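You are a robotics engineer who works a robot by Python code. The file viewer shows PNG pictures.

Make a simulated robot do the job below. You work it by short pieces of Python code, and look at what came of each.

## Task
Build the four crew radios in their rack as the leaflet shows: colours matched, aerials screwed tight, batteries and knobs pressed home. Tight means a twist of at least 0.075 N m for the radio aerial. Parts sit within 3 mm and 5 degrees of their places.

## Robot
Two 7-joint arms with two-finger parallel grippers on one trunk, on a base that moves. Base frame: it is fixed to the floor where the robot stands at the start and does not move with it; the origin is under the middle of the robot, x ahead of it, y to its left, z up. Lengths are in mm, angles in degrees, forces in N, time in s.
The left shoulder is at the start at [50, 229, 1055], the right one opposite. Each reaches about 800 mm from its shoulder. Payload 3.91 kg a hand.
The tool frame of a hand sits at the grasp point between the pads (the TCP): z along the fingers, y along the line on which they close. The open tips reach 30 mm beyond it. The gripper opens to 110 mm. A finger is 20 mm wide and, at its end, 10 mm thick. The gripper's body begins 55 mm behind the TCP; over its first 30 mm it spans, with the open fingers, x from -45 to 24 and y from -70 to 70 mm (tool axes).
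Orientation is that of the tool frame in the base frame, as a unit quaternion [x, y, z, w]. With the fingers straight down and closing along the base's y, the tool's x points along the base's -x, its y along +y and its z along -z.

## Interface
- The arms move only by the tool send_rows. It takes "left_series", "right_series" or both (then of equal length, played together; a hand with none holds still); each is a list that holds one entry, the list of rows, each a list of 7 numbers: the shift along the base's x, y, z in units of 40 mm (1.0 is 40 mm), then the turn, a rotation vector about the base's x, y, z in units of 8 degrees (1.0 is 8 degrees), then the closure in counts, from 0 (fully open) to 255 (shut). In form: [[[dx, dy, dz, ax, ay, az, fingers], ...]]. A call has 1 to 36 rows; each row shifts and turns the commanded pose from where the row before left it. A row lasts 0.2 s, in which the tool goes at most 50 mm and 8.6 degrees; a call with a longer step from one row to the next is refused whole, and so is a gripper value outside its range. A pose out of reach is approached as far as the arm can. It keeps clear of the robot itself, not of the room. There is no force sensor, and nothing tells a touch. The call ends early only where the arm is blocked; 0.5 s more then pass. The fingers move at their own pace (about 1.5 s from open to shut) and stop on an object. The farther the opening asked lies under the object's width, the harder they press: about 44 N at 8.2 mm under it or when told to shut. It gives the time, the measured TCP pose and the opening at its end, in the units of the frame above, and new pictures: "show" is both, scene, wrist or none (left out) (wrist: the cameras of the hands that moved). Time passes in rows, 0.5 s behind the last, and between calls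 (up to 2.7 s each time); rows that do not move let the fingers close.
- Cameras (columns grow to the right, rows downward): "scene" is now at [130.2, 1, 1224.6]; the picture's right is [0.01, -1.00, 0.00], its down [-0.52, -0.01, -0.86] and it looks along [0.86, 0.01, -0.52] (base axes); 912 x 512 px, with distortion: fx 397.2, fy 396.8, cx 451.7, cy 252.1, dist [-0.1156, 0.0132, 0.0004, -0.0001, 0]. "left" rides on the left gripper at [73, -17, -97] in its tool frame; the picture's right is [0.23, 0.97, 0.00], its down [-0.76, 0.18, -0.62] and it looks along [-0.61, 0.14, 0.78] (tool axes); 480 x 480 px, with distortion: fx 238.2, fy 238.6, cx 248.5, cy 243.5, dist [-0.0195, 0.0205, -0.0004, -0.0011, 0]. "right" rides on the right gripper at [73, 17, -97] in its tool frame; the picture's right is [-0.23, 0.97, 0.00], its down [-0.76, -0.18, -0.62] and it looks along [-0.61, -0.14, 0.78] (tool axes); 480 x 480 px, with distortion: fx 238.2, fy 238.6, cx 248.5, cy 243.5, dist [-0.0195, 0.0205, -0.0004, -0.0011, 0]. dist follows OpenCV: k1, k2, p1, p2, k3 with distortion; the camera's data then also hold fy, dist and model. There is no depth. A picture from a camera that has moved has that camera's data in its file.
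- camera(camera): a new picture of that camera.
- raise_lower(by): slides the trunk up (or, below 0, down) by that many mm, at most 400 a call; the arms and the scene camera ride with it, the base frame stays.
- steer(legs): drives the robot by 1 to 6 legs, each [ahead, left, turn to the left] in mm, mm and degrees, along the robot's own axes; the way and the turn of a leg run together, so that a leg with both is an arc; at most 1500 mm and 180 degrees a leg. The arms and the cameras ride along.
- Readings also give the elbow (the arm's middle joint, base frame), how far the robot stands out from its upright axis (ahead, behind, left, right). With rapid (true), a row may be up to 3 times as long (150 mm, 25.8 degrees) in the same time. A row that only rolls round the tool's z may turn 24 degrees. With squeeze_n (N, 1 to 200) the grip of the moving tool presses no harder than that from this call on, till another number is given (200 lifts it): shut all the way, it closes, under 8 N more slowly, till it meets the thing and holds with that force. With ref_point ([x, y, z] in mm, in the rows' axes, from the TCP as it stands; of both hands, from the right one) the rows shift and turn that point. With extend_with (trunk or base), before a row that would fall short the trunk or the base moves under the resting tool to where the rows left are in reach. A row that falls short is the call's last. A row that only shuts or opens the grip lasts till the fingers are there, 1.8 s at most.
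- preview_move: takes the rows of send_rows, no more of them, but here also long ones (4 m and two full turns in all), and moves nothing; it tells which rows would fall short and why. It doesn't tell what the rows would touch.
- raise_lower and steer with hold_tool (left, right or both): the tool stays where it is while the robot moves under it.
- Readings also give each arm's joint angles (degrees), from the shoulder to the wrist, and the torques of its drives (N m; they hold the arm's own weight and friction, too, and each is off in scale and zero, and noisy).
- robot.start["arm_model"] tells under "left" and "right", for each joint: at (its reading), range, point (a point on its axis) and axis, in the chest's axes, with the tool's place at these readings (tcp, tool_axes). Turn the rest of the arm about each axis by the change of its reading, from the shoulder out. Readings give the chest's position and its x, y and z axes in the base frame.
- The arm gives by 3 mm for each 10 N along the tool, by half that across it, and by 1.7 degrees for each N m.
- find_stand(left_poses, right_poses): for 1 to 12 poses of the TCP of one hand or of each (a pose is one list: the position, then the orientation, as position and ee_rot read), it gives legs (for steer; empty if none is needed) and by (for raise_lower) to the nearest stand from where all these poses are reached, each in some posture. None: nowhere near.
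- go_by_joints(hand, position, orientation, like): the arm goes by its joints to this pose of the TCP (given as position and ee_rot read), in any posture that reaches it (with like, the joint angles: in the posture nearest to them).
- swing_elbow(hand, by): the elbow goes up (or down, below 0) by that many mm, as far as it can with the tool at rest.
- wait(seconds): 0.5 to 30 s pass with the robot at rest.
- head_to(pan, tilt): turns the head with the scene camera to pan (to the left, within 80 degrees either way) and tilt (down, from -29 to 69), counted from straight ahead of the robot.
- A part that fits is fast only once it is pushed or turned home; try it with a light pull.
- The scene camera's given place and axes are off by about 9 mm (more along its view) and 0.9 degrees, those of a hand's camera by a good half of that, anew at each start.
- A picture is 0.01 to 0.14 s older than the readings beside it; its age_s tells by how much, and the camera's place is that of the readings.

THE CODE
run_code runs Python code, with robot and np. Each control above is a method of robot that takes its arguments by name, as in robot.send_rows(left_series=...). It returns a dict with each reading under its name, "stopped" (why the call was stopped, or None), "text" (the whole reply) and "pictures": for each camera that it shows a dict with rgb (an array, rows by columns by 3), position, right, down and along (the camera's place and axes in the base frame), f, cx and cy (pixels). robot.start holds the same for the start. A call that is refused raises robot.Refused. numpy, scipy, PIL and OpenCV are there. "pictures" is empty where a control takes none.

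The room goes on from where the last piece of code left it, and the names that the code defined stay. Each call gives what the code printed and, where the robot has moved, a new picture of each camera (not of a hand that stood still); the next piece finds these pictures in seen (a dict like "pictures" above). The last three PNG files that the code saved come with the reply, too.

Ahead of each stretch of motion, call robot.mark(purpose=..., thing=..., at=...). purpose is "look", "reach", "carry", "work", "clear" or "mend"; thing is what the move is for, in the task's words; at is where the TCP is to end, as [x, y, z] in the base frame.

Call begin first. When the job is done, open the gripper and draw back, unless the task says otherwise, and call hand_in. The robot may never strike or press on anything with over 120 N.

Request:
begin()

```text
The code runs in /workdir/runs/start0.
time: 0.0
left_position: [325.8, 137.9, 1080.3]
left_ee_rot: [-0.001, 1.0, 0.0, 0.0]
left_finger_gap: 110.1
left_joint angles: [105.8, 37.4, -63.9, 115.1, -61.0, 115.2, -92.6]
left_joint torques: [8.58, -0.35, 3.02, -1.7, -0.06, -0.15, -0.16]
left_elbow: [295.8, 402.2, 1130.6]
right_position: [326.7, -128.9, 1043.8]
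right_ee_rot: [-0.001, 1.0, 0.001, 0.0]
right_finger_gap: 110.0
right_joint angles: [97.6, 36.0, -61.3, 118.8, -66.9, 115.2, -90.4]
right_joint torques: [10.82, -0.18, 5.02, -2.21, 0.01, 0.06, -0.05]
right_elbow: [308.0, -396.3, 1099.1]
trunk travel left (down, up): [-275.0, 228.0]
robot x, y, heading: [0.9, -2.8, 0.0]
stands out: [381.0, 295.0, 471.0, 466.0]
chest position: [0.5, -0.3, 1055.6]
chest axes: [[1.0, 0.0, 0.0], [0.0, 1.0, 0.0], [0.0, 0.0, 1.0]]
head pan, tilt: [0.6, 31.1]
at 0 s; pictures: scene, right, left
```

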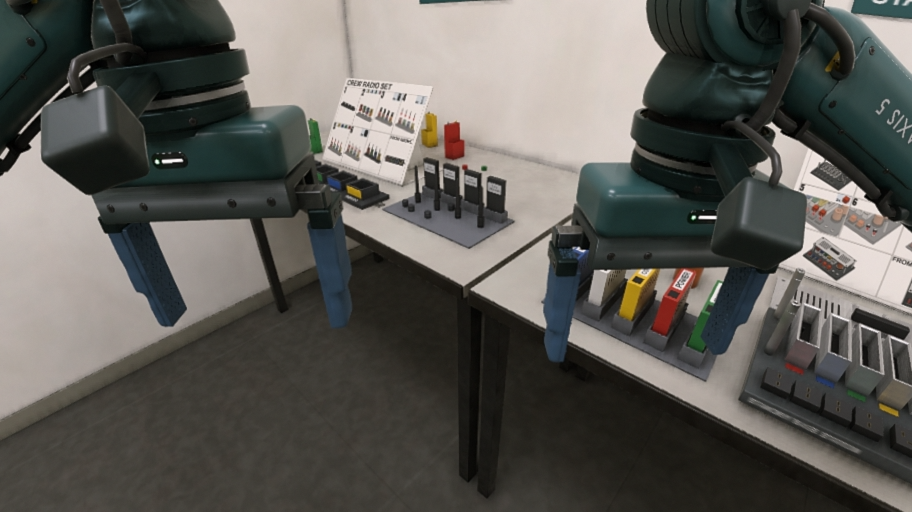

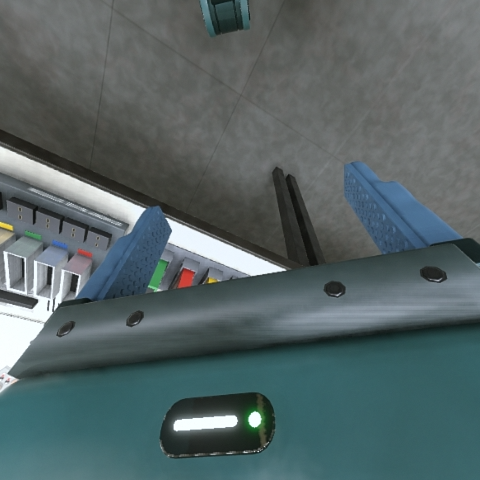

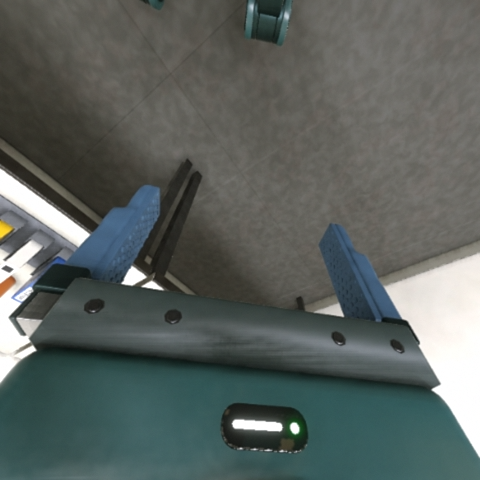

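```python
import numpy as np, cv2, json
from PIL import Image
s=robot.start
print(s.keys())
for k,v in s.items():
    if k not in('pictures','text'): print(k, v)
p=s['pictures']['scene']
print({k:v for k,v in p.items() if k!='rgb'})
im=Image.fromarray(p['rgb']).crop((290,60,540,260)).resize((1250,1000),Image.LANCZOS); im.save('a.png')
```

```text
dict_keys(['stopped', 'text', 'time', 'left_position', 'left_ee_rot', 'left_finger_gap', 'left_joint angles', 'left_joint torques', 'left_elbow', 'right_position', 'right_ee_rot', 'right_finger_gap', 'right_joint angles', 'right_joint torques', 'right_elbow', 'trunk travel left (down, up)', 'robot x, y, heading', 'stands out', 'chest position', 'chest axes', 'head pan, tilt', 'pictures', 'arm_model'])
stopped None
time 0.0
left_position [325.8, 137.9, 1080.3]
left_ee_rot [-0.001, 1.0, 0.0, 0.0]
left_finger_gap 110.1
left_joint angles [105.8, 37.4, -63.9, 115.1, -61.0, 115.2, -92.6]
left_joint torques [8.58, -0.35, 3.02, -1.7, -0.06, -0.15, -0.16]
left_elbow [295.8, 402.2, 1130.6]
right_position [326.7, -128.9, 1043.8]
right_ee_rot [-0.001, 1.0, 0.001, 0.0]
right_finger_gap 110.0
right_joint angles [97.6, 36.0, -61.3, 118.8, -66.9, 115.2, -90.4]
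right_joint torques [10.82, -0.18, 5.02, -2.21, 0.01, 0.06, -0.05]
right_elbow [308.0, -396.3, 1099.1]
trunk travel left (down, up) [-275.0, 228.0]
robot x, y, heading [0.9, -2.8, 0.0]
stands out [381.0, 295.0, 471.0, 466.0]
chest position [0.5, -0.3, 1055.6]
chest axes [[1.0, 0.0, 0.0], [0.0, 1.0, 0.0], [0.0, 0.0, 1.0]]
head pan, tilt [0.6, 31.1]
arm_model {'left': {'at': [105.78, 37.36, -63.89, 115.07, -61.0, 115.16, -92.62], 'range': [[-66.0, 170.0], [-23.0, 147.0], [-147.0, 147.0], [2.0, 144.0], [-164.0, 164.0], [-115.0, 115.0], [-172.0, 172.0]], 'point': [[50.0, 164.6, 0.0], [50.0, 229.0, 0.0], [121.1, 285.4, 20.1], [295.2, 402.9, 78.4], [316.6, 321.1, 128.1], [325.2, 136.7, 215.1], [325.2, 136.7, 160.1]], 'axis': [[0.0, -1.0, 0.0], [-0.2719, 0.0, 0.9623], [-0.7649, -0.6069, -0.2161], [0.5012, -0.3498, -0.7914], [-0.0425, 0.9036, -0.4263], [0.9989, 0.0467, -0.0006], [0.0005, 0.0013, 1.0]], 'slides': [False, False, False, False, False, False, False], 'tcp': [325.1, 136.5, 25.1], 'tool_axes': [[-1.0, -0.0011, 0.0005], [-0.0011, 1.0, -0.0013], [-0.0005, -0.0013, -1.0]]}, 'right': {'at': [97.59, 35.97, -61.3, 118.75, -66.85, 115.16, -90.43], 'range': [[-66.0, 170.0], [-23.0, 147.0], [-147.0, 147.0], [2.0, 144.0], [-164.0, 164.0], [-115.0, 115.0], [-172.0, 172.0]], 'point': [[50.0, -164.6, 0.0], [50.0, -229.0, 0.0], [124.6, -283.6, 9.9], [307.6, -396.9, 44.0], [326.6, -313.5, 92.0], [327.9, -128.9, 178.8], [327.9, -128.8, 123.8]], 'axis': [[0.0, -1.0, 0.0], [0.1321, 0.0, -0.9912], [0.8023, -0.5873, 0.1069], [-0.3954, -0.3887, 0.8322], [0.0062, 0.9049, 0.4256], [-1.0, 0.0067, 0.0003], [-0.0003, 0.0004, -1.0]], 'slides': [False, False, False, False, False, False, False], 'tcp': [327.8, -128.8, -11.2], 'tool_axes': [[-1.0, -0.0009, 0.0003], [-0.0009, 1.0, 0.0004], [-0.0003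, 0.0004, -1.0]]}}
{'position': array([1.3020e+02, 1.0000e+00, 1.2246e+03]), 'right': array([ 0.01, -1.  ,  0.  ]), 'down': array([-0.5164, -0.0052, -0.8564]), 'along': array([ 0.8563,  0.0086, -0.5164]), 'f': 397.2, 'cx': 451.7, 'cy': 252.1, 'fy': 396.8, 'dist': array([-1.156e-01,  1.320e-02,  4.000e-04, -1.000e-04,  0.000e+00]), 'model': 'radial', 'age_s': 0.043}
at 0 s; pictures: a.png
```

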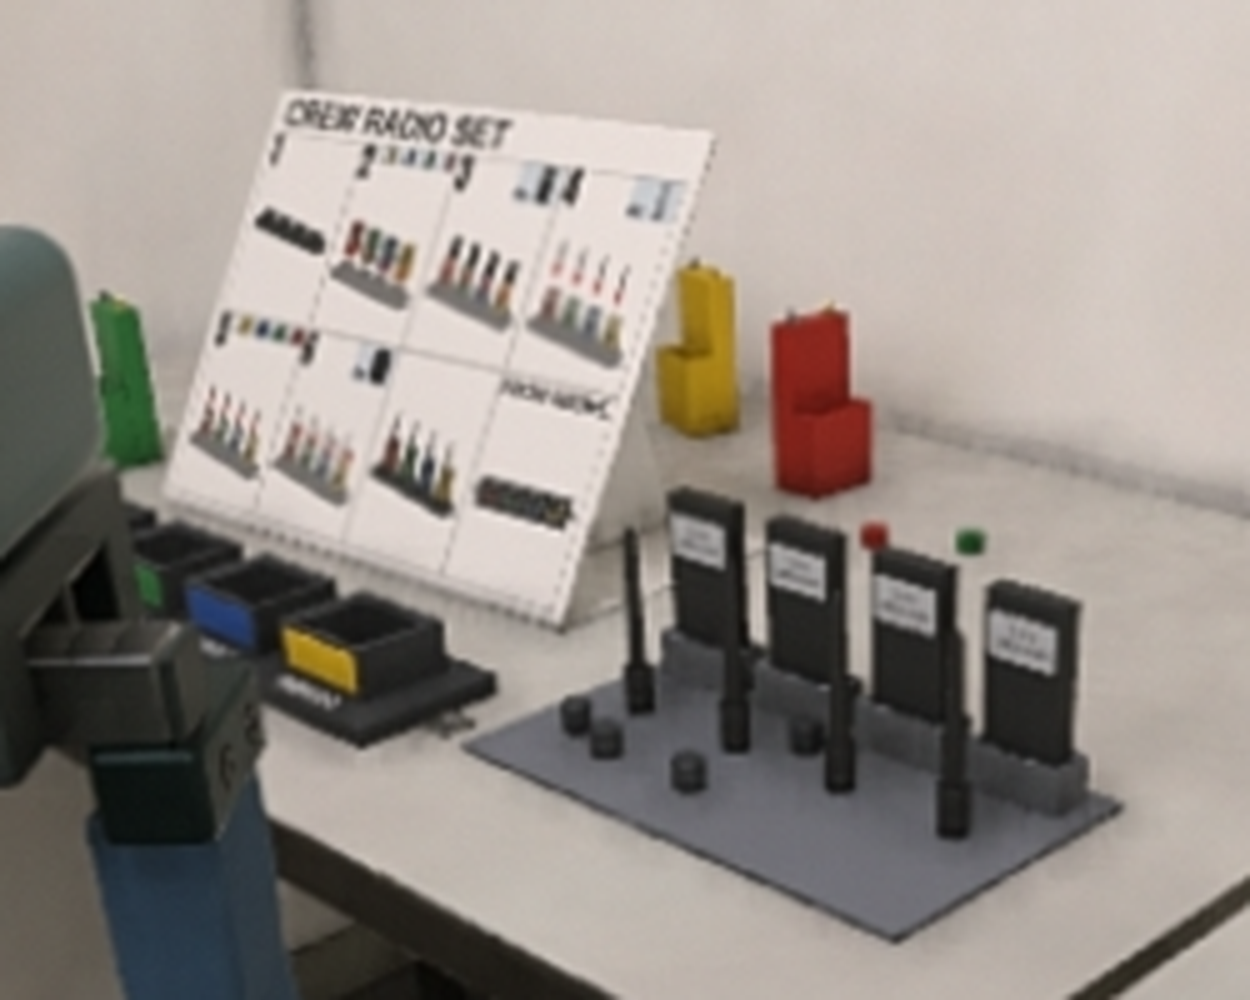

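```python
from scipy.spatial.transform import Rotation as Rot
def K(p): return np.array([[p['f'],0,p['cx']],[0,p['fy'],p['cy']],[0,0,1.]])
def Rc(p):
    M=np.array([p['right'],p['down'],p['along']]).T
    u,_,vt=np.linalg.svd(M); return u@vt
def ray(p,u,v):
    x=cv2.undistortPointsIter(np.array([[[u,v]]],float),K(p),np.array(p['dist']),None,None,(3,100,1e-10))[0,0]
    d=Rc(p)@np.array([x[0],x[1],1]); return d/np.linalg.norm(d)
def onz(p,u,v,z):
    d=ray(p,u,v); o=np.array(p['position']); return o+d*(z-o[2])/d[2]
def proj(p,X):
    X=np.atleast_2d(np.array(X,float)); c=(X-np.array(p['position']))@Rc(p)
    return cv2.projectPoints(c,np.zeros(3),np.zeros(3),K(p),np.array(p['dist']))[0][:,0]
def tri(obs):
    A=np.zeros((3,3));b=np.zeros(3)
    for p,u,v in obs:
        d=ray(p,u,v);M=np.eye(3)-np.outer(d,d);A+=M;b+=M@np.array(p['position'])
    X=np.linalg.solve(A,b)
    return X,[np.round(proj(p,X)[0]-[u,v],1) for p,u,v in obs]
def crop(p,box,sc,name='a.png',grid=None):
    rgb=p['rgb'] if isinstance(p,dict) else p
    x0,y0,x1,y1=box
    im=np.array(Image.fromarray(rgb).crop(box).resize((int((x1-x0)*sc),int((y1-y0)*sc)),Image.BICUBIC))
    if grid:
        for x in range((x0+grid-1)//grid*grid,x1,grid):
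            X=int((x-x0+.5)*sc); cv2.line(im,(X,0),(X,8),(255,0,255),1); cv2.putText(im,str(x),(X-12,20),0,.4,(255,0,255),1)
            for y in range((y0+grid-1)//grid*grid,y1,grid):
                cv2.circle(im,(X,int((y-y0+.5)*sc)),1,(255,0,255),-1)
        for y in range((y0+grid-1)//grid*grid,y1,grid):
            Y=int((y-y0+.5)*sc); cv2.line(im,(0,Y),(8,Y),(255,0,255),1); cv2.putText(im,str(y),(10,Y+4),0,.4,(255,0,255),1)
    if name: Image.fromarray(im).save(name)
    return im
np.set_printoptions(precision=2,suppress=True,linewidth=160)
P0=s['pictures']['scene']
print(onz(P0,468,480,0), onz(P0,487,497,0), onz(P0,283,312,0))
for z in (700,750,800,850):
    print(z,onz(P0,465,288,z),onz(P0,345,224,z),onz(P0,570,216,z))
crop(P0,(230,150,620,510),3,grid=20)
```

```text
[782.95 -43.39   0.  ] [728.56 -99.68   0.  ] [1587.69  836.89    0.  ]
700 [845.51 -21.44 700.  ] [1156.52  323.71  700.  ] [1217.49 -349.37  700.  ]
750 [777.34 -19.3  750.  ] [1058.7   292.95  750.  ] [1113.86 -315.97  750.  ]
800 [709.16 -17.16 800.  ] [960.88 262.19 800.  ] [1010.23 -282.58  800.  ]
850 [640.98 -15.02 850.  ] [863.06 231.43 850.  ] [ 906.6  -249.19  850.  ]
at 0 s; pictures: a.png
```

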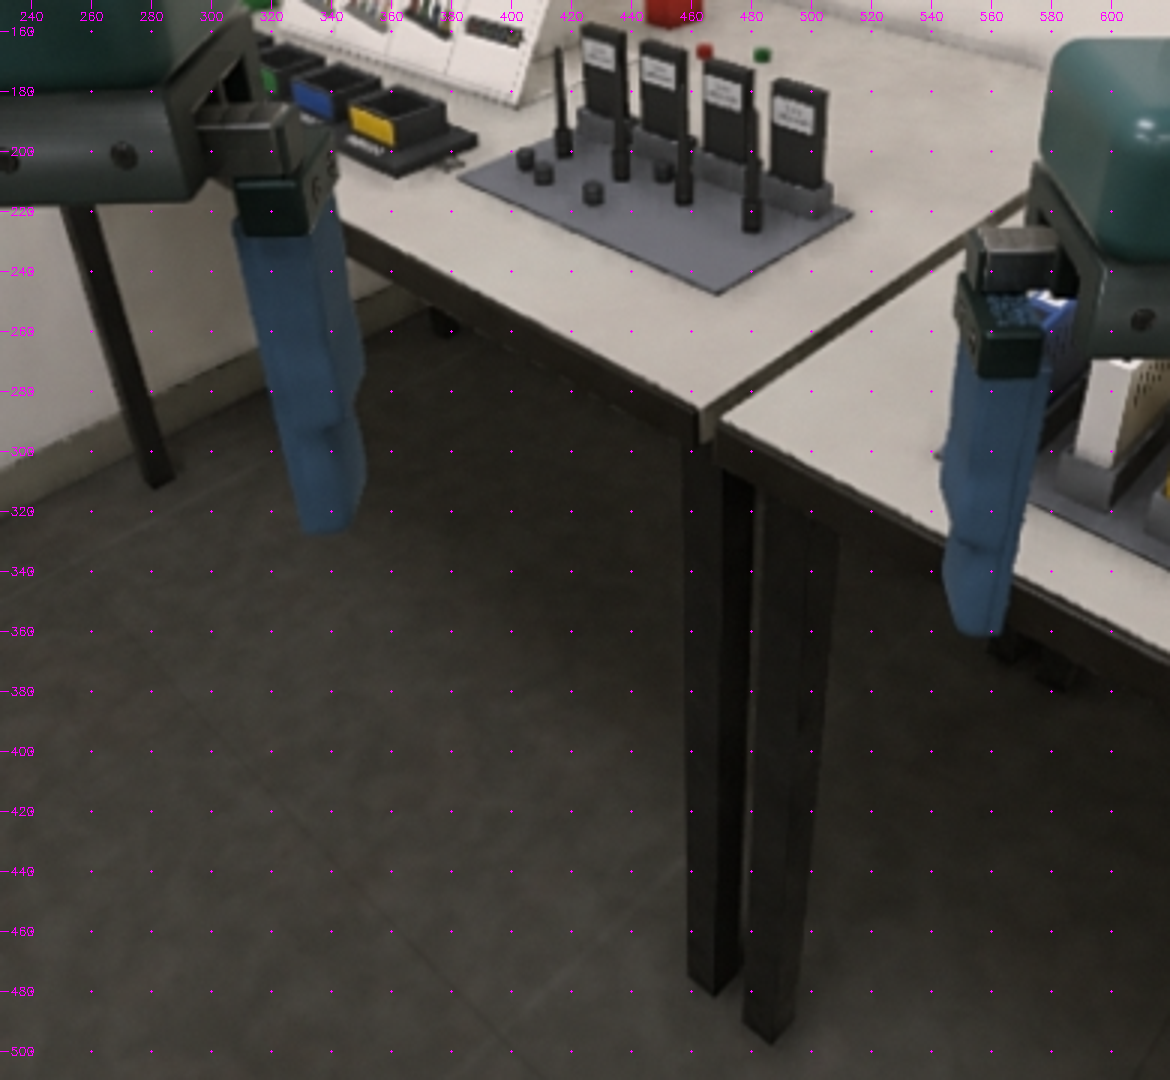

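```python
z=755
c0=onz(P0,465,287,z); c1=onz(P0,345,225,z)
e=(c1-c0)/np.linalg.norm(c1-c0); n=np.array([e[1],-e[0],0]); print(c0,e,np.degrees(np.arctan2(n[1],n[0])))
for nm,uv in dict(matFR=(469,247),matFL=(382,209),matBR=(513,221),rackFR=(362,208),rackBR=(389,197),red=(453,158),yel=(429,146),green=(316,152),redring=(464,169),greenring=(484,170),leafR=(402,185),leafL=(322,160)).items():
    X=onz(P0,*uv,z); print(nm,X,'along',round((X-c0)@e),'depth',round((X-c0)@n))
print((np.array([0,0,0])-c0)@e,(np.array([0,0,0])-c0)@n)
```

```text
[773.9  -19.15 755.  ] [0.66 0.75 0.  ] -41.19915227198975
matFR [932.44 -31.44 755.  ] along 95 depth 127
matFL [1141.7   206.98  755.  ] along 412 depth 128
matBR [1069.84 -151.57  755.  ] along 95 depth 310
rackFR [1148.55  265.3   755.  ] along 461 depth 95
rackBR [1226.91  199.77  755.  ] along 463 depth 197
red [1605.06   10.81  755.  ] along 570 depth 606
yel [1767.87  112.31  755.  ] along 754 depth 661
green [1696.69  571.39  755.  ] along 1052 depth 305
redring [1479.11  -28.99  755.  ] along 457 depth 537
greenring [1469.83  -99.19  755.  ] along 398 depth 576
leafR [1324.23  172.27  755.  ] along 507 depth 288
leafL [1589.93  513.9   755.  ] along 939 depth 263
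-495.3413845955047 -594.9111784293052
at 0 s; pictures: none, as the robot has not moved
```

```python
def arc_leg(cur,goal):
    x,y,h=cur; gx,gy,gh=goal
    d=Rot.from_euler('z',-h,degrees=True).apply([gx-x,gy-y,0])[:2]
    th=np.radians(gh-h)
    if abs(th)<1e-4: return [float(d[0]),float(d[1]),float(gh-h)]
    M=np.array([[np.sin(th),-(1-np.cos(th))],[1-np.cos(th),np.sin(th)]])/th
    v=np.linalg.solve(M,d); return [float(v[0]),float(v[1]),float(gh-h)]
g=c0+560*e-320*n
leg=arc_leg((0.9,-2.8,0),(g[0],g[1],-41.2)); print(g,leg)
robot.mark(purpose="reach",thing="the radio rack",at=[float(g[0]+326*n[0]-129*e[0]),float(g[1]+326*n[1]-129*e[1]),1044])
r=robot.steer(legs=[leg]); print(r['text'])
```

```text
[901.98 612.99 755.  ] [640.5162184918725, 912.9940998767049, -41.2]
time: 8.2
left_position: [1240.4, 459.6, 1080.2]
left_ee_rot: [0.365, 0.931, -0.001, 0.0]
left_finger_gap: 110.1
left_joint angles: [105.8, 37.4, -63.9, 115.1, -61.0, 115.2, -92.6]
left_joint torques: [9.07, -0.59, 2.81, -1.51, -0.05, -0.21, -0.12]
left_elbow: [1399.6, 677.7, 1134.0]
right_position: [1062.4, 262.7, 1044.0]
right_ee_rot: [0.365, 0.931, 0.0, 0.0]
right_finger_gap: 110.0
right_joint angles: [97.6, 36.0, -61.3, 118.7, -66.9, 115.2, -90.4]
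right_joint torques: [10.87, -0.16, 5.12, -2.32, 0.04, 0.02, -0.04]
right_elbow: [866.9, 81.0, 1100.3]
trunk travel left (down, up): [-275.0, 228.0]
robot x, y, heading: [912.7, 580.1, -42.9]
stands out: [381.0, 295.0, 472.0, 466.0]
chest position: [908.5, 580.5, 1056.0]
chest axes: [[0.7333, -0.6799, -0.0001], [0.6799, 0.7333, -0.0004], [0.0003, 0.0002, 1.0]]
head pan, tilt: [0.6, 31.1]
cut short: leg 1
at 8 s; pictures: scene, right, left
```

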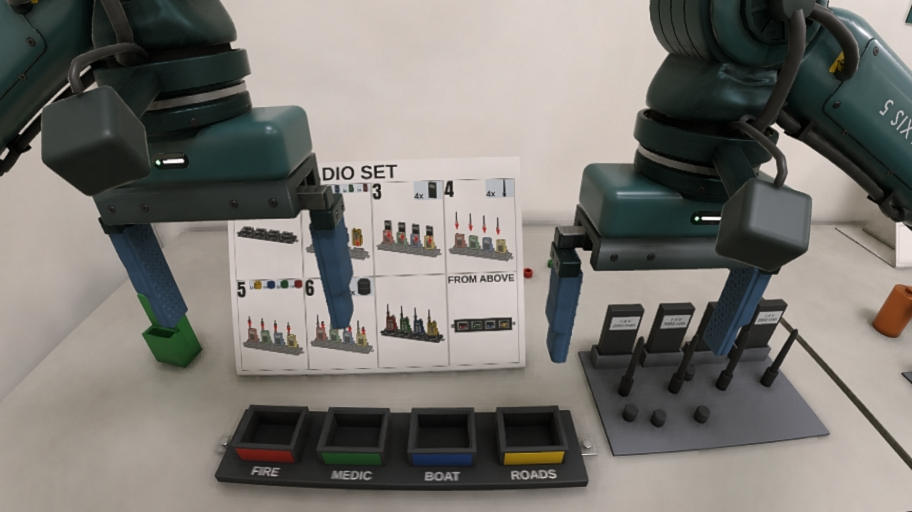

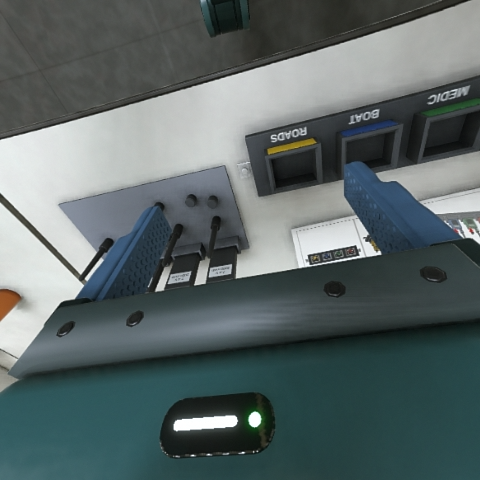

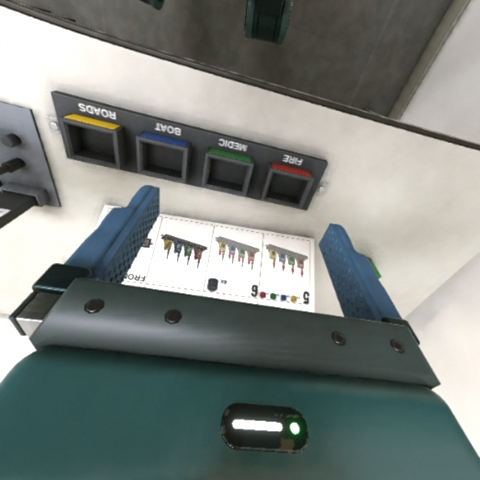

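```python
print(r['stopped'], [k for k in r])
P1=seen['scene']; L1=seen['left']; R1=seen['right']
print({k:v for k,v in P1.items() if k!='rgb'})
crop(P1,(225,150,535,385),4.5,'a.png')
crop(P1,(200,380,610,500),3.5,'b.png')
crop(P1,(570,280,840,470),5,'c.png')
```

```text
None ['stopped', 'text', 'time', 'left_position', 'left_ee_rot', 'left_finger_gap', 'left_joint angles', 'left_joint torques', 'left_elbow', 'right_position', 'right_ee_rot', 'right_finger_gap', 'right_joint angles', 'right_joint torques', 'right_elbow', 'trunk travel left (down, up)', 'robot x, y, heading', 'stands out', 'chest position', 'chest axes', 'head pan, tilt', 'cut short', 'pictures']
{'position': array([1005.4,  493. , 1224.6]), 'right': array([-0.67, -0.74,  0.  ]), 'down': array([-0.38,  0.35, -0.86]), 'along': array([ 0.63, -0.58, -0.52]), 'f': 397.2, 'cx': 451.7, 'cy': 252.1, 'fy': 396.8, 'dist': array([-0.12,  0.01,  0.  , -0.  ,  0.  ]), 'model': 'radial', 'age_s': 0.041}
at 8 s; pictures: a.png, b.png, c.png
```

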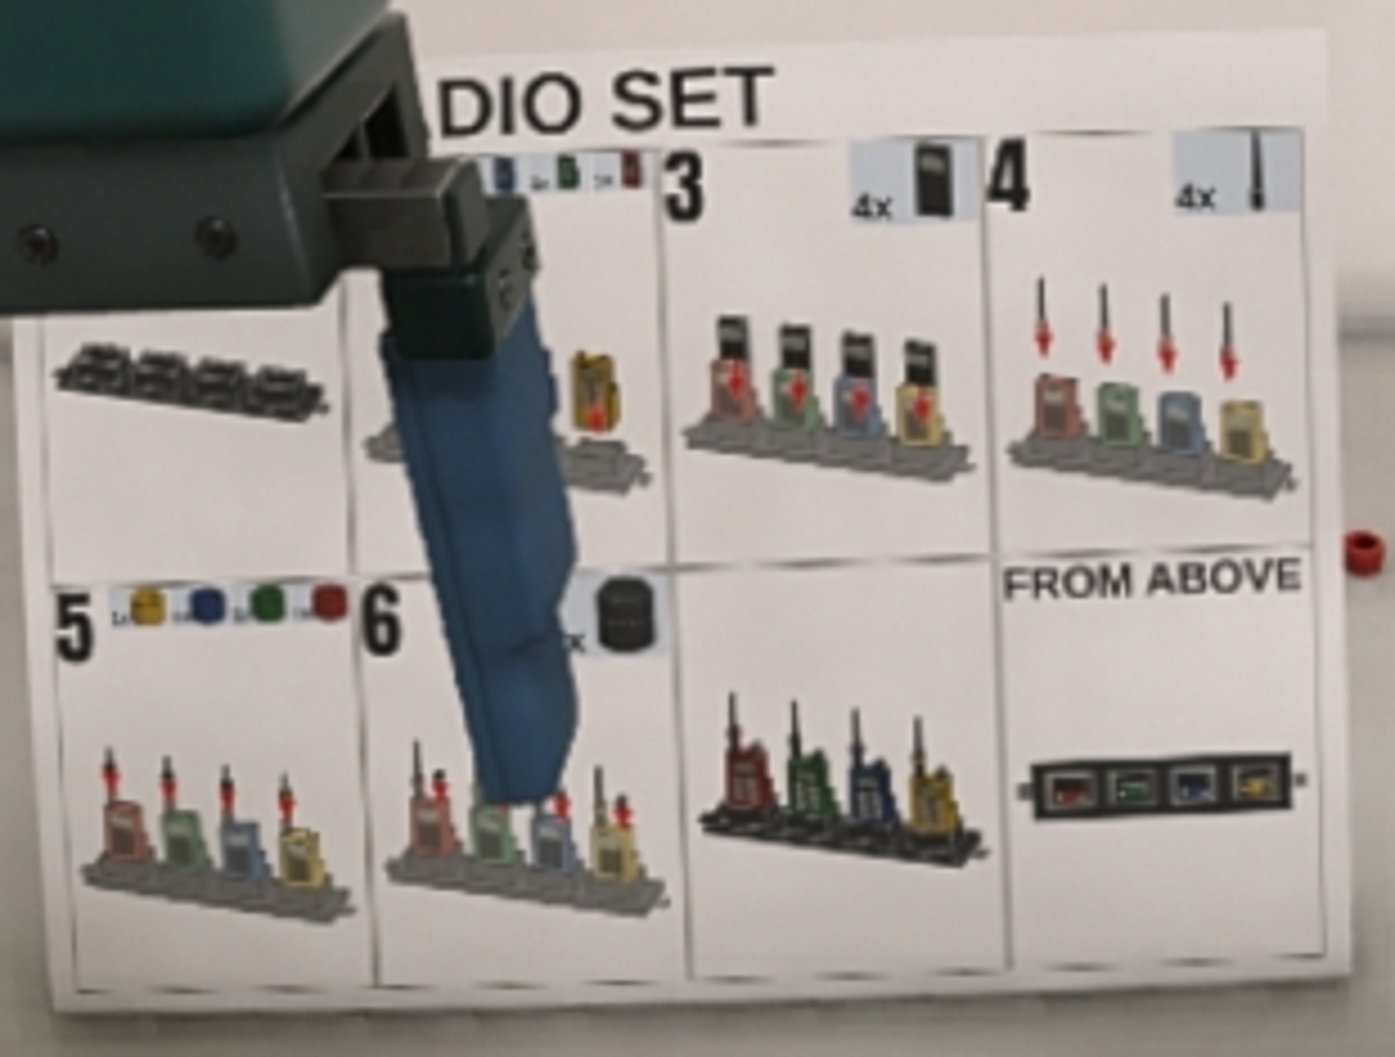

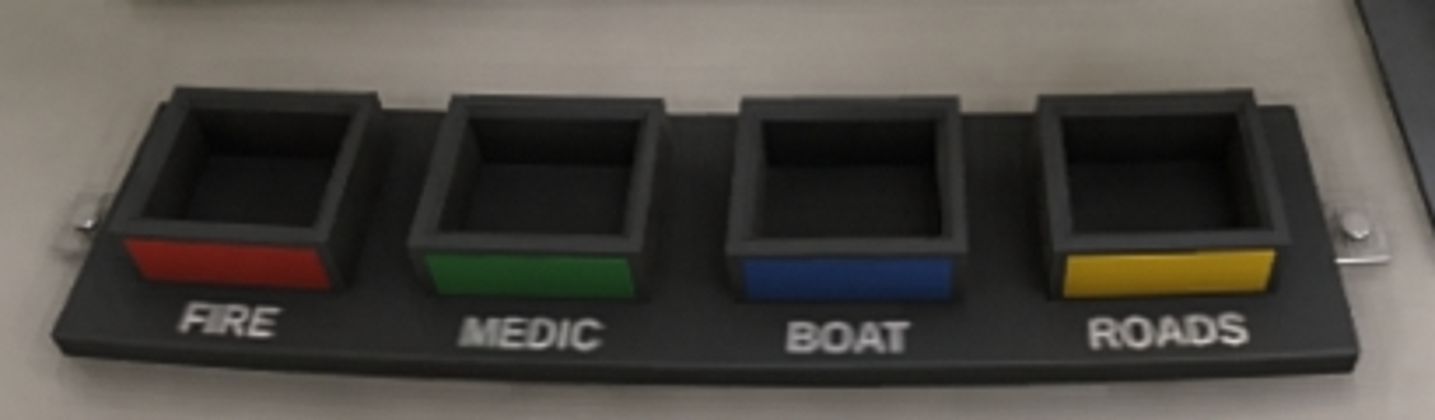

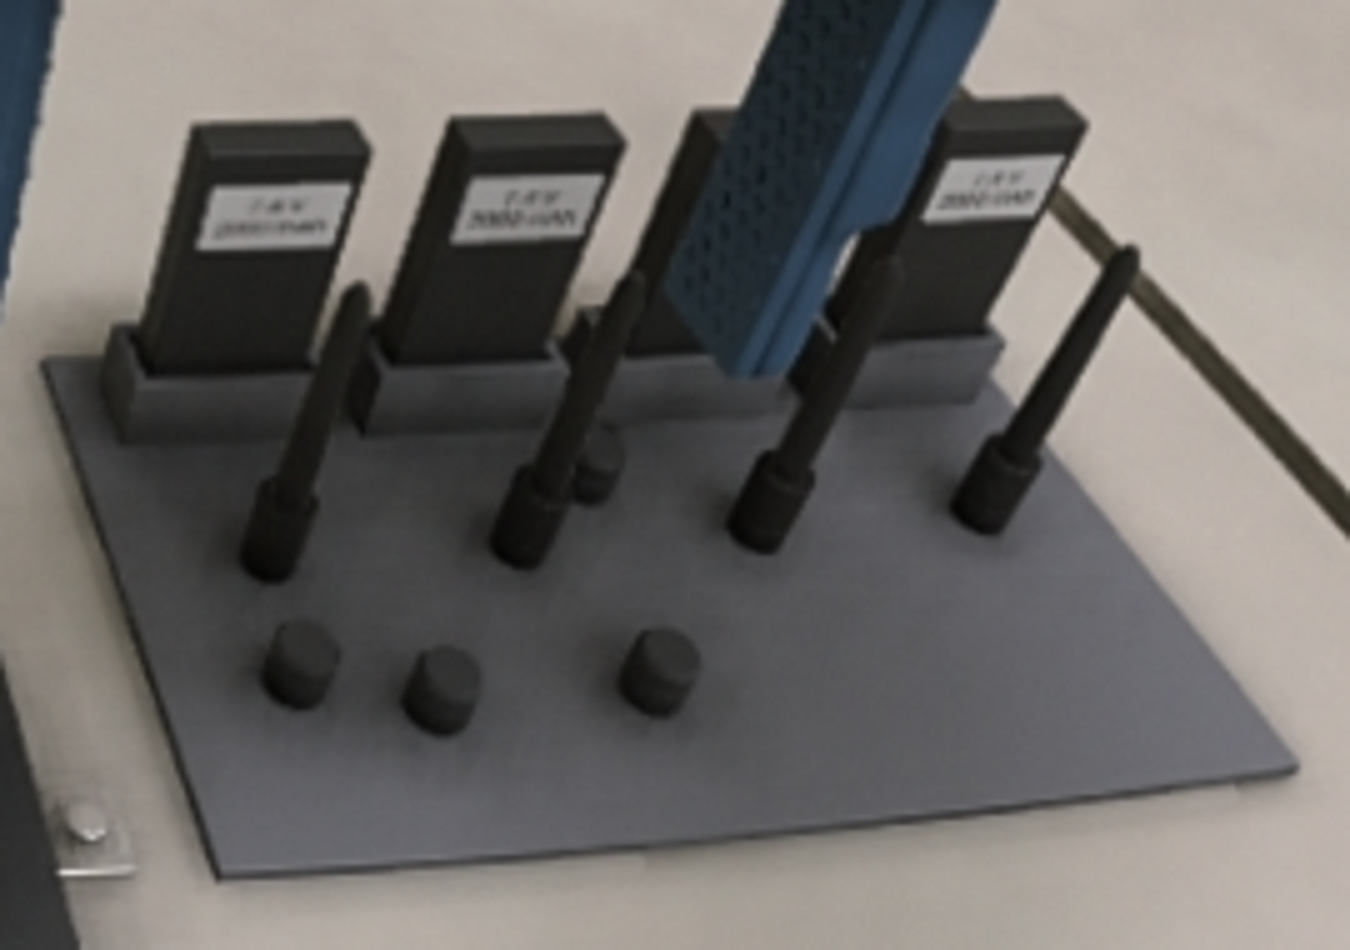

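```python
print(r['cut short'])
crop(L1,(30,70,400,320),3.8,'a.png',grid=20)
crop(R1,(40,90,480,300),3.3,'b.png',grid=20)
crop(P1,(200,380,610,500),3.5,'c.png',grid=20)
```

```text
leg 1
at 8 s; pictures: a.png, b.png, c.png
```

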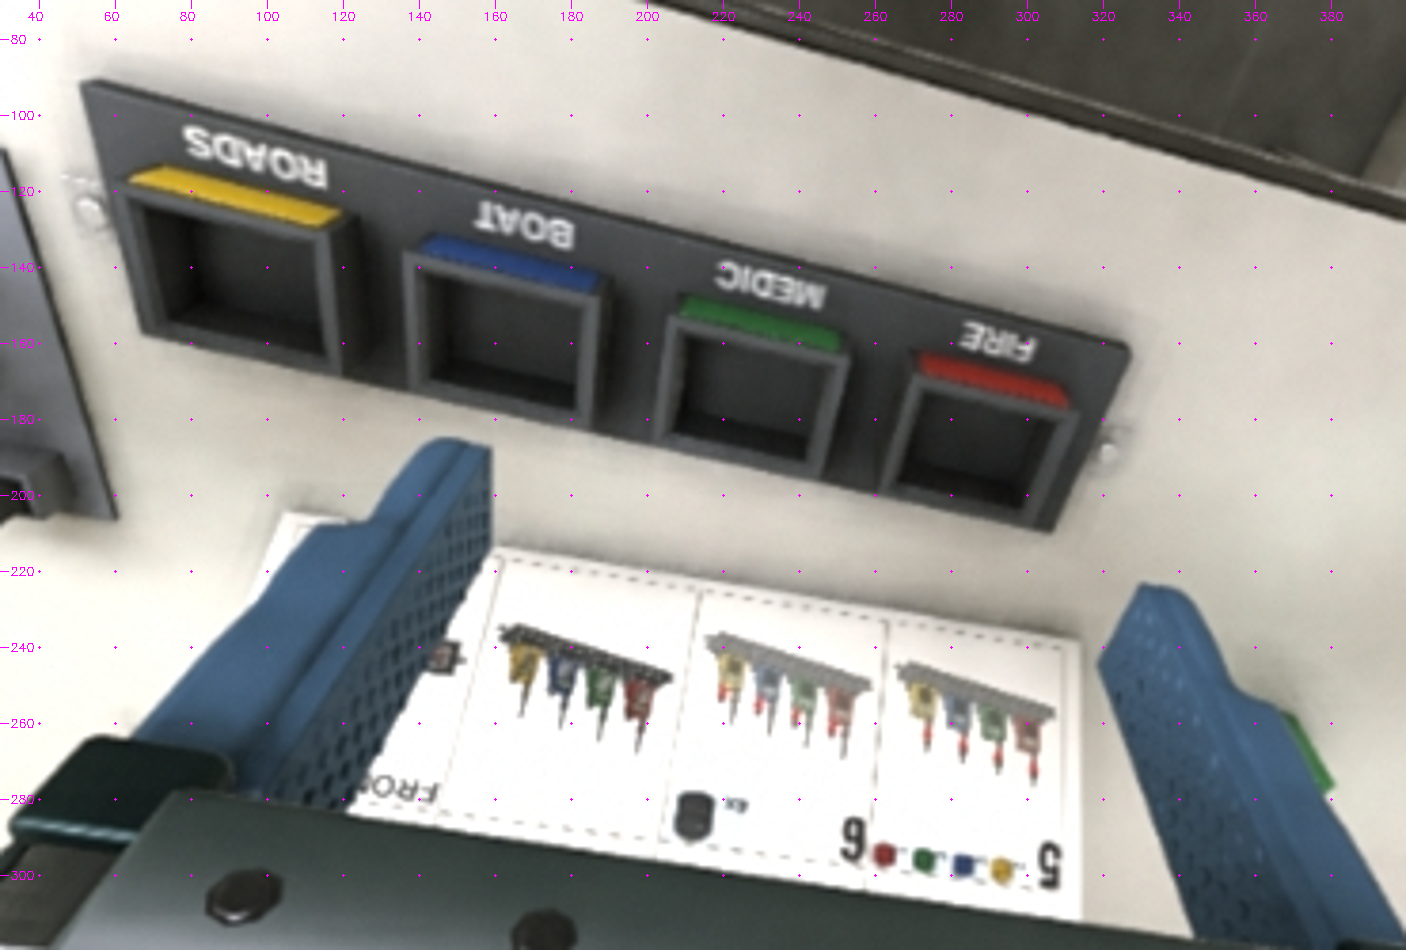

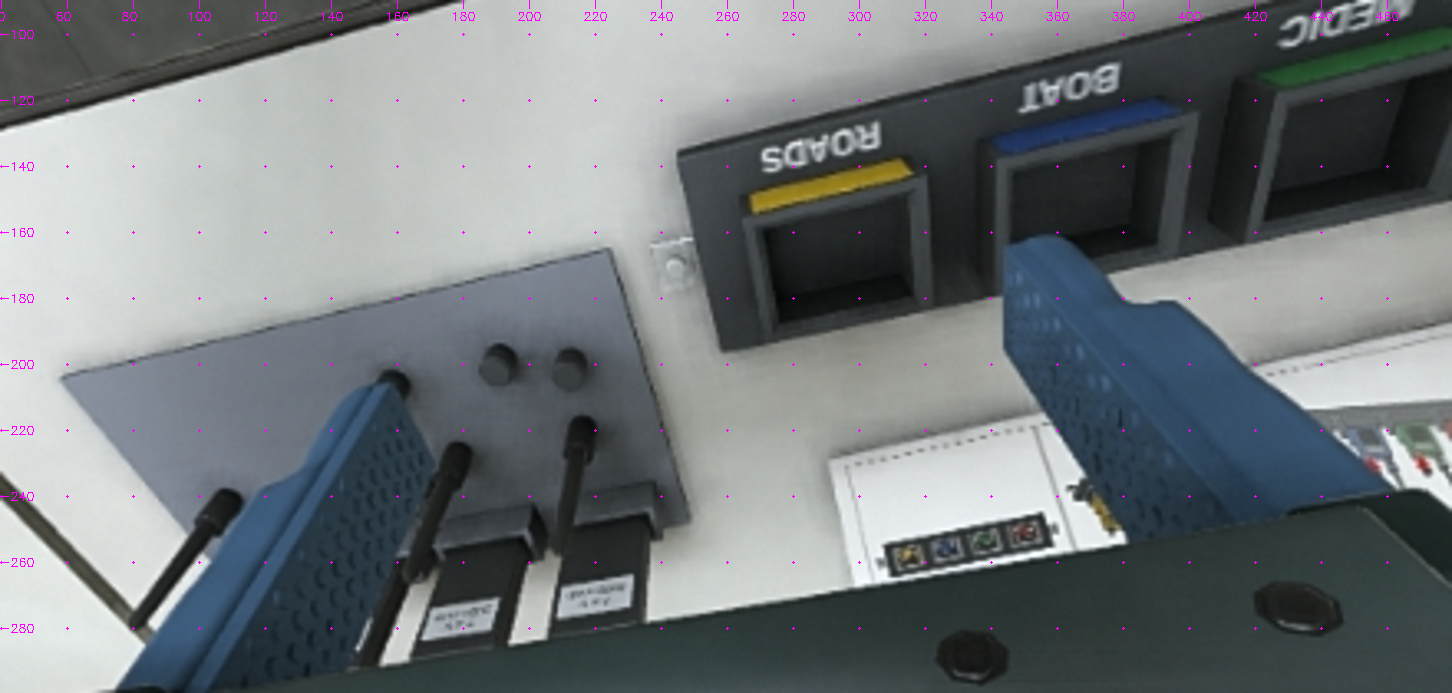

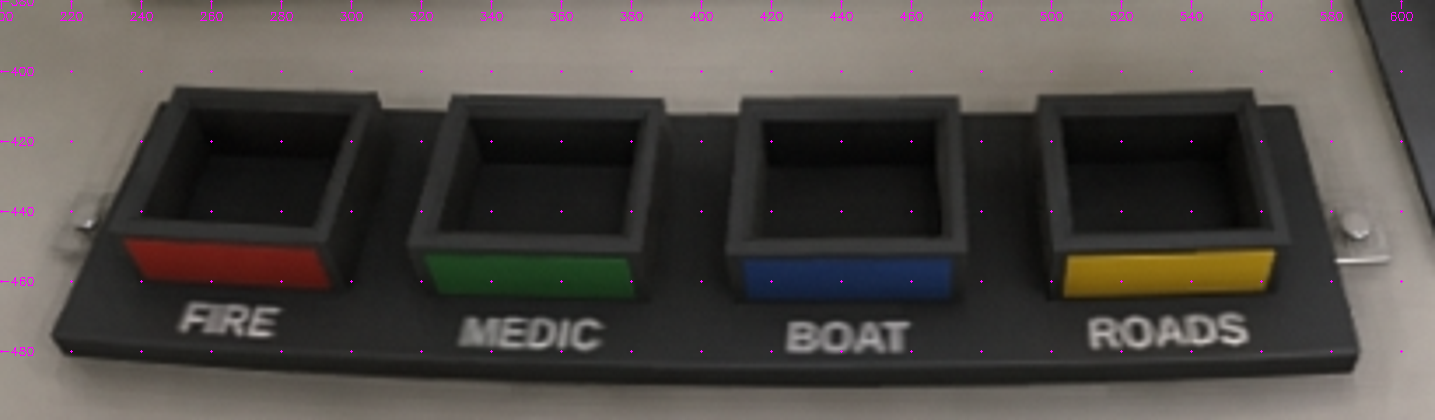

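```python
def fa(x,y): return (30+x/3.8-.5,70+y/3.8-.5)
def fb(x,y): return (40+x/3.3-.5,90+y/3.3-.5)
def fc(x,y): return (200+x/3.5-.5,380+y/3.5-.5)
pts={
'plateFR':[(L1,*fa(81,87)),(R1,*fb(677,153)),(P1,*fc(1358,353))],
'plateBR':[(L1,*fa(141,333)),(R1,*fb(722,352)),(P1,*fc(1294,105))],
'plateFL':[(L1,*fa(1131,354)),(P1,*fc(52,338))],
'plateBL':[(L1,*fa(1053,532)),(P1,*fc(160,102))],
'yelTR':[(L1,*fa(128,180)),(R1,*fb(751,214)),(P1,*fc(1275,250))],
'yelTL':[(L1,*fa(322,227)),(R1,*fb(913,175)),(P1,*fc(1065,256))],
'bluTR':[(L1,*fa(417,251)),(R1,*fb(997,154)),(P1,*fc(955,259))],
'bluTL':[(L1,*fa(592,292)),(R1,*fb(1182,112)),(P1,*fc(742,258))],
'screwR':[(L1,*fa(90,210)),(R1,*fb(675,266)),(P1,*fc(1356,225))],
'matFL':[(R1,*fb(610,249)),(P1,570+218/5-.5,280+878/5-.5),(P0,382,209)],
'matFR':[(R1,*fb(61,378)),(P1,570+1297/5-.5,280+768/5-.5),(P0,469,247)],
'matBL':[(R1,*fb(691,522)),(P1,570+42/5-.5,280+359/5-.5),(L1,*fa(118,519))],
}
for k,o in pts.items():
    X,res=tri(o); print(k,X,'| al,dep',round((X-c0)@e),round((X-c0)@n),res)
```

```text
plateFR [1071.2   241.35  794.31] | al,dep 392 52 [array([-7.1, -5.8]), array([1. , 8.1]), array([-5.7,  6.5])]
plateBR [1138.79  178.21  794.77] | al,dep 389 145 [array([-4.5, -1.6]), array([0.4, 5.4]), array([-4.5,  6.6])]
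plateFL [1370.05  543.98  769.45] | al,dep 816 78 [array([ 0.8, -0.4]), array([ 1.2, -0.6])]
plateBL [1428.44  479.24  786.82] | al,dep 806 164 [array([ 0.3, -0.2]), array([ 0.4, -0.3])]
yelTR [1104.25  245.74  820.01] | al,dep 417 74 [array([-5.5, -3.6]), array([0.5, 6.7]), array([-5. ,  6.1])]
yelTL [1148.28  294.18  820.67] | al,dep 482 75 [array([-4.2, -3.6]), array([0.3, 7.1]), array([-4.9,  5.5])]
bluTR [1171.21  318.29  819.07] | al,dep 516 77 [array([-3.5, -3.9]), array([0.3, 7.5]), array([-4.3,  5.1])]
bluTL [1214.52  367.59  823.55] | al,dep 581 77 [array([-2.7, -4. ]), array([-0.5,  7.5]), array([-4.6,  3.8])]
screwR [1097.56  198.92  787.45] | al,dep 377 100 [array([-5.6, -2.7]), array([0.6, 6. ]), array([-4.9,  6.8])]
matFL [1063.59  191.34  793.81] | al,dep 349 79 [array([-1.4,  4.7]), array([-1.7,  6.9]), array([-0.2, -0.9])]
matFR [865.87 -27.08 794.51] | al,dep 55 74 [array([-2.5,  6.3]), array([-2.5,  7.9]), array([-0.8, -0.2])]
matBL [1191.94   72.49  783.22] | al,dep 344 254 [array([0.3, 4. ]), array([-3.4,  7. ]), array([-3.7,  0.5])]
at 8 s; pictures: none, as the robot has not moved
```

```python
import pickle
DB={}
def keep(tag,r,pics=None):
    pics=pics if pics is not None else r['pictures']
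    for c,p in pics.items():
        q=dict(p); q['cam']=c
        if c!='scene':
            q['tcp']=np.array(r[c+'_position']); q['quat']=np.array(r[c+'_ee_rot']); q['gap']=r[c+'_finger_gap']
        q['base']=r['robot x, y, heading']; q['head']=r['head pan, tilt']
        q['lp']=r['left_position'];q['lq']=r['left_ee_rot'];q['rp']=r['right_position'];q['rq']=r['right_ee_rot']
        DB[c[0].upper()+str(tag)]=q
keep(0,s); keep(1,r,{'scene':P1,'left':L1,'right':R1})
def snap(tag,cams=('scene','left','right')):
    global last
    for c in cams:
        rr=robot.camera(camera=c)
        if 'left_position' not in rr: 
            d=dict(last); d['pictures']=rr['pictures']; rr=d
        keep(tag,rr)
    return rr
robot.mark(purpose="look",thing="the radio bodies behind the leaflet",at=[1240,460,1300])
last=robot.raise_lower(by=220); print(last['text'])
last=robot.head_to(pan=0,tilt=48)
rr=robot.camera(camera='left'); print(rr.keys())
snap(2);
```

```text
time: 11.6
left_position: [1239.6, 459.9, 1299.6]
left_ee_rot: [0.365, 0.931, -0.001, 0.0]
left_finger_gap: 110.1
left_joint angles: [105.7, 37.4, -63.9, 115.2, -61.0, 115.1, -92.6]
left_joint torques: [8.97, -0.78, 2.87, -1.76, 0.07, -0.12, -0.09]
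left_elbow: [1398.3, 674.7, 1349.4]
right_position: [1061.5, 262.7, 1262.7]
right_ee_rot: [0.365, 0.931, 0.0, 0.0]
right_finger_gap: 110.0
right_joint angles: [97.4, 36.0, -61.1, 118.9, -66.9, 115.3, -90.4]
right_joint torques: [11.43, -0.7, 5.2, -2.53, 0.09, 0.13, -0.06]
right_elbow: [863.7, 79.8, 1316.6]
trunk travel left (down, up): [-495.0, 8.0]
robot x, y, heading: [912.8, 580.1, -42.9]
stands out: [381.0, 295.0, 472.0, 466.0]
chest position: [909.8, 579.4, 1275.2]
chest axes: [[0.7333, -0.6799, -0.0001], [0.6799, 0.7333, 0.0], [0.0001, -0.0001, 1.0]]
head pan, tilt: [0.6, 31.1]
dict_keys(['stopped', 'text', 'taken', 'pictures'])
at 13 s; pictures: scene, right, left
```

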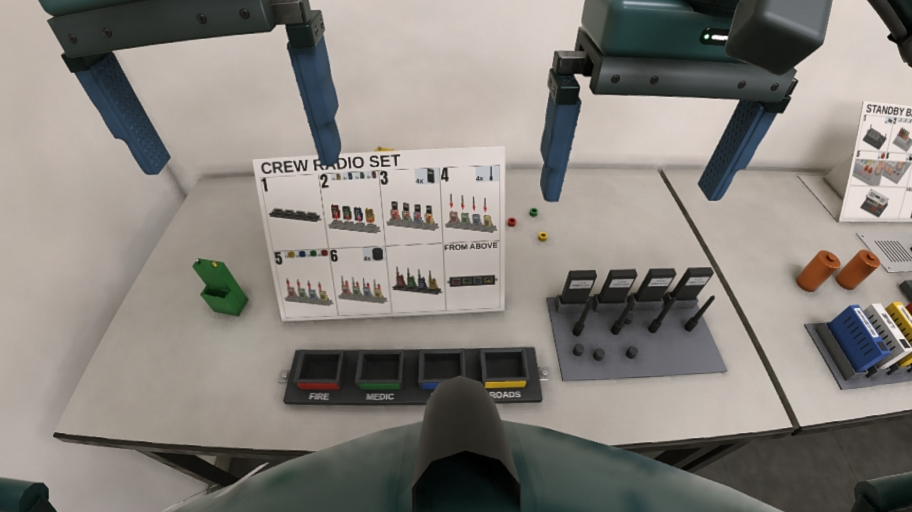

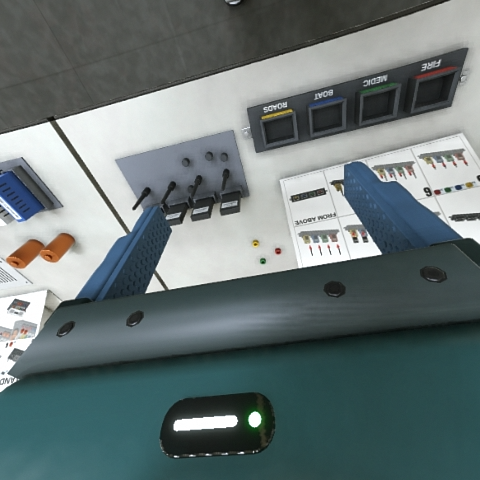

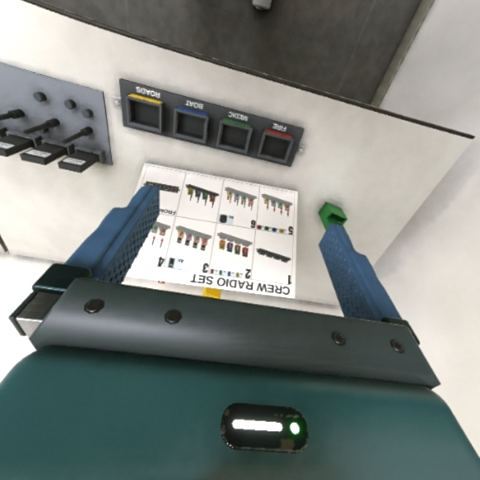

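```python
crop(DB['S2'],(245,135,555,335),4.6,'a.png')
crop(DB['L2'],(130,150,370,310),5.5,'b.png')
crop(DB['S2'],(170,240,270,330),8,'c.png')
```

```text
at 13 s; pictures: a.png, b.png, c.png
```

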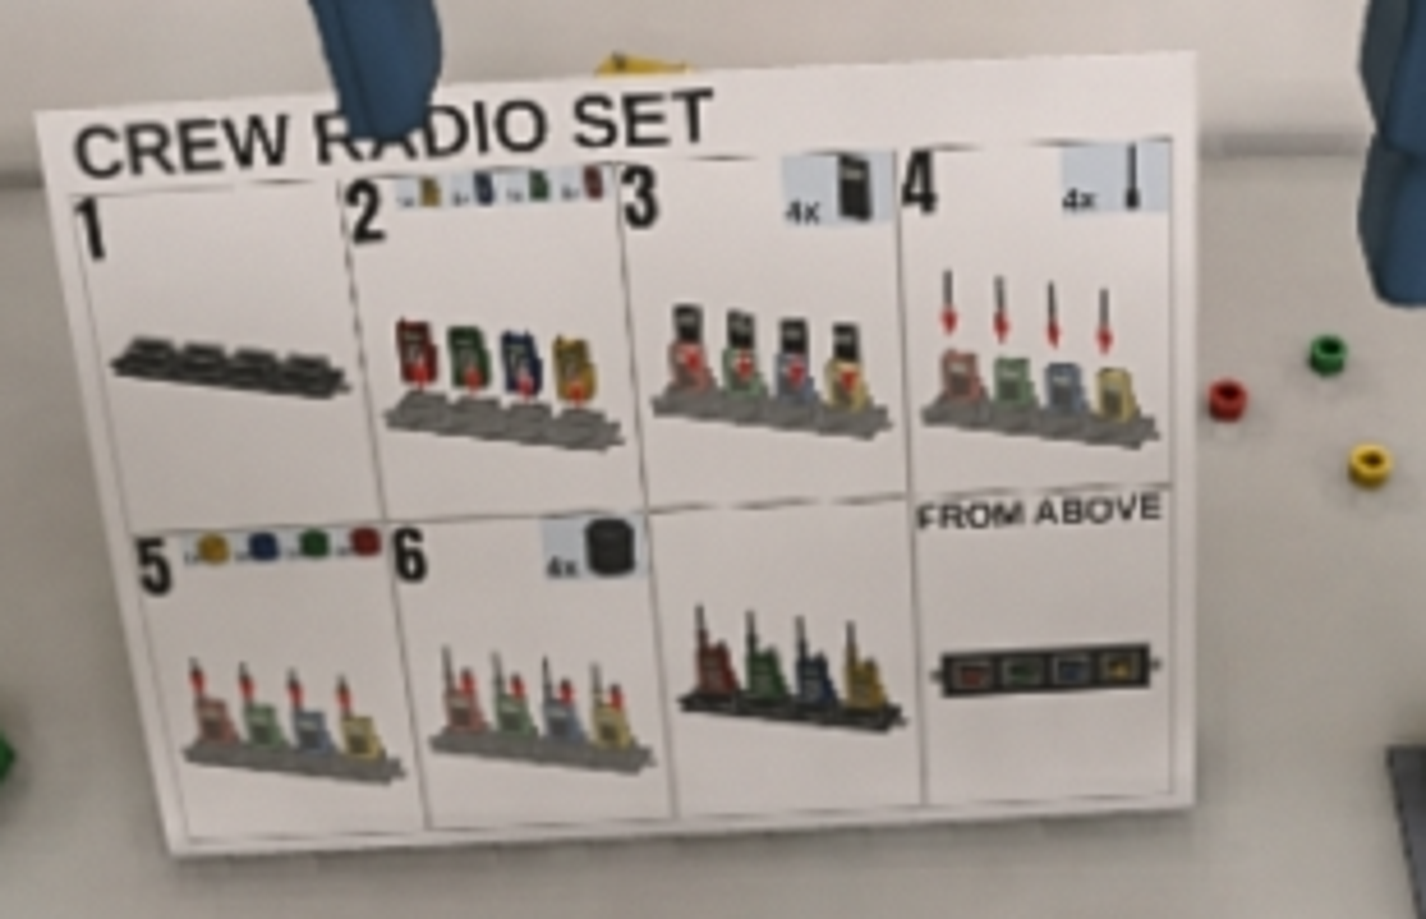

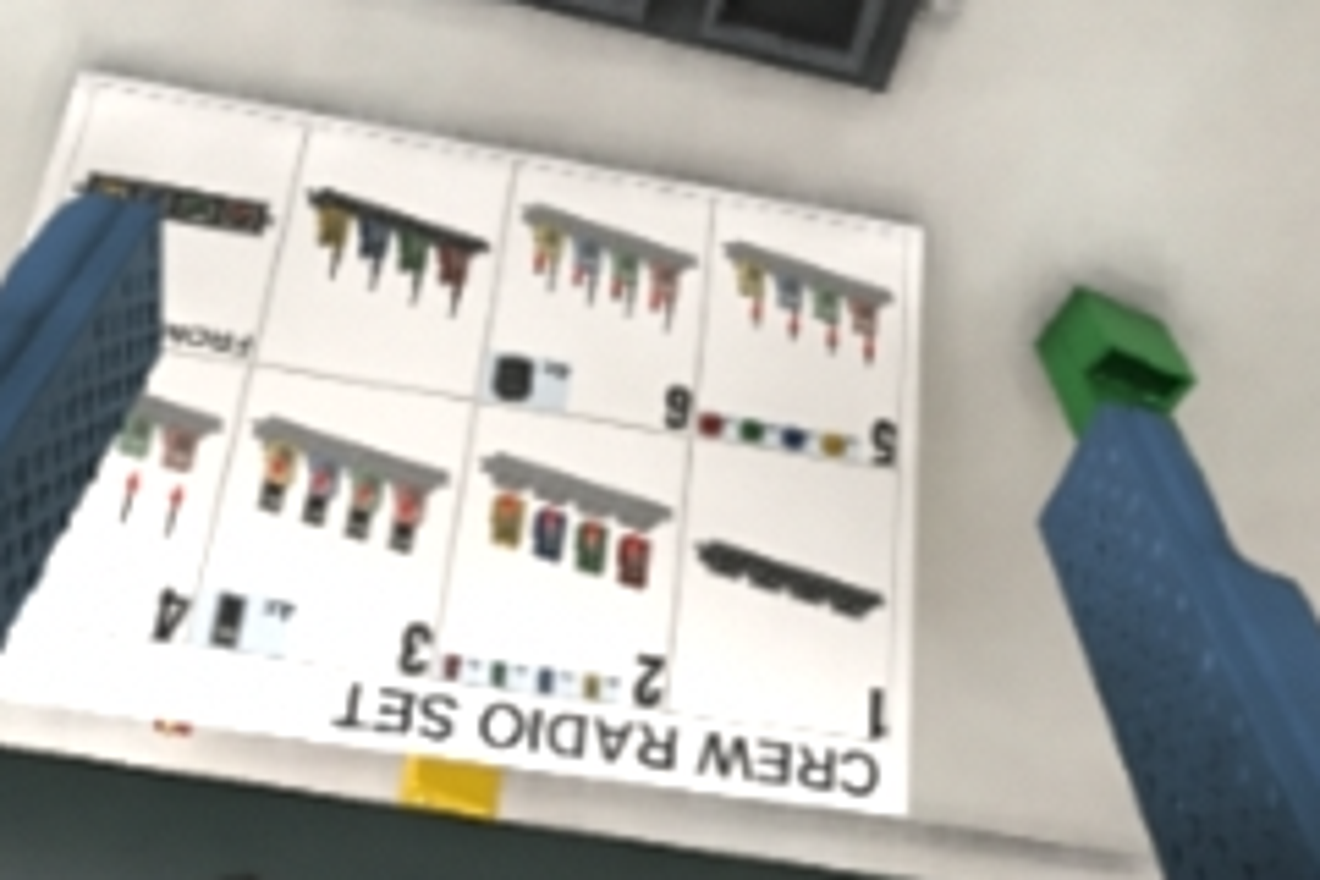

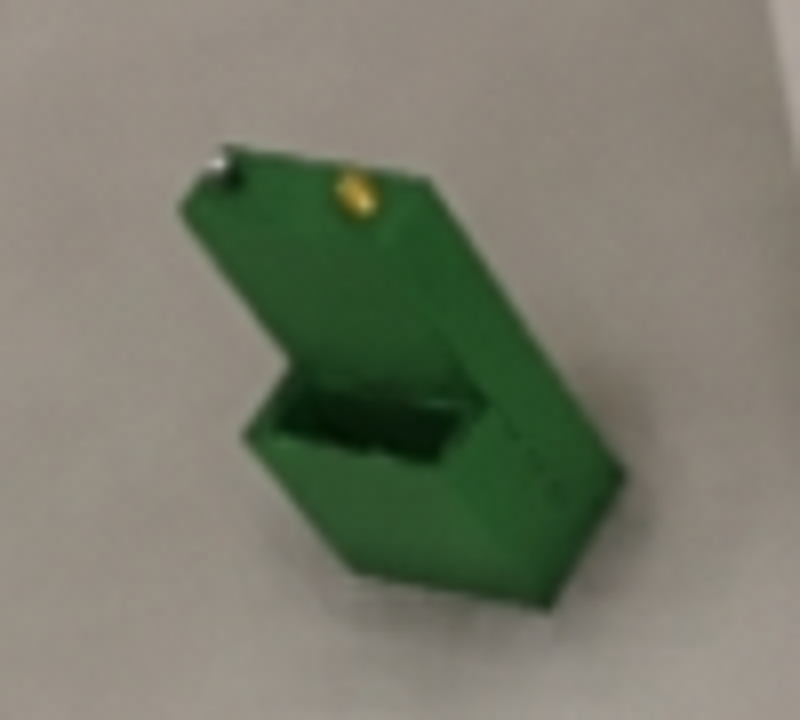

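```python
crop(DB['S2'],(270,255,740,415),3.0,'a.png')
crop(DB['L2'],(0,55,320,185),4.5,'b.png')
crop(DB['R2'],(105,35,480,275),3.8,'c.png')
```

```text
at 13 s; pictures: a.png, b.png, c.png
```

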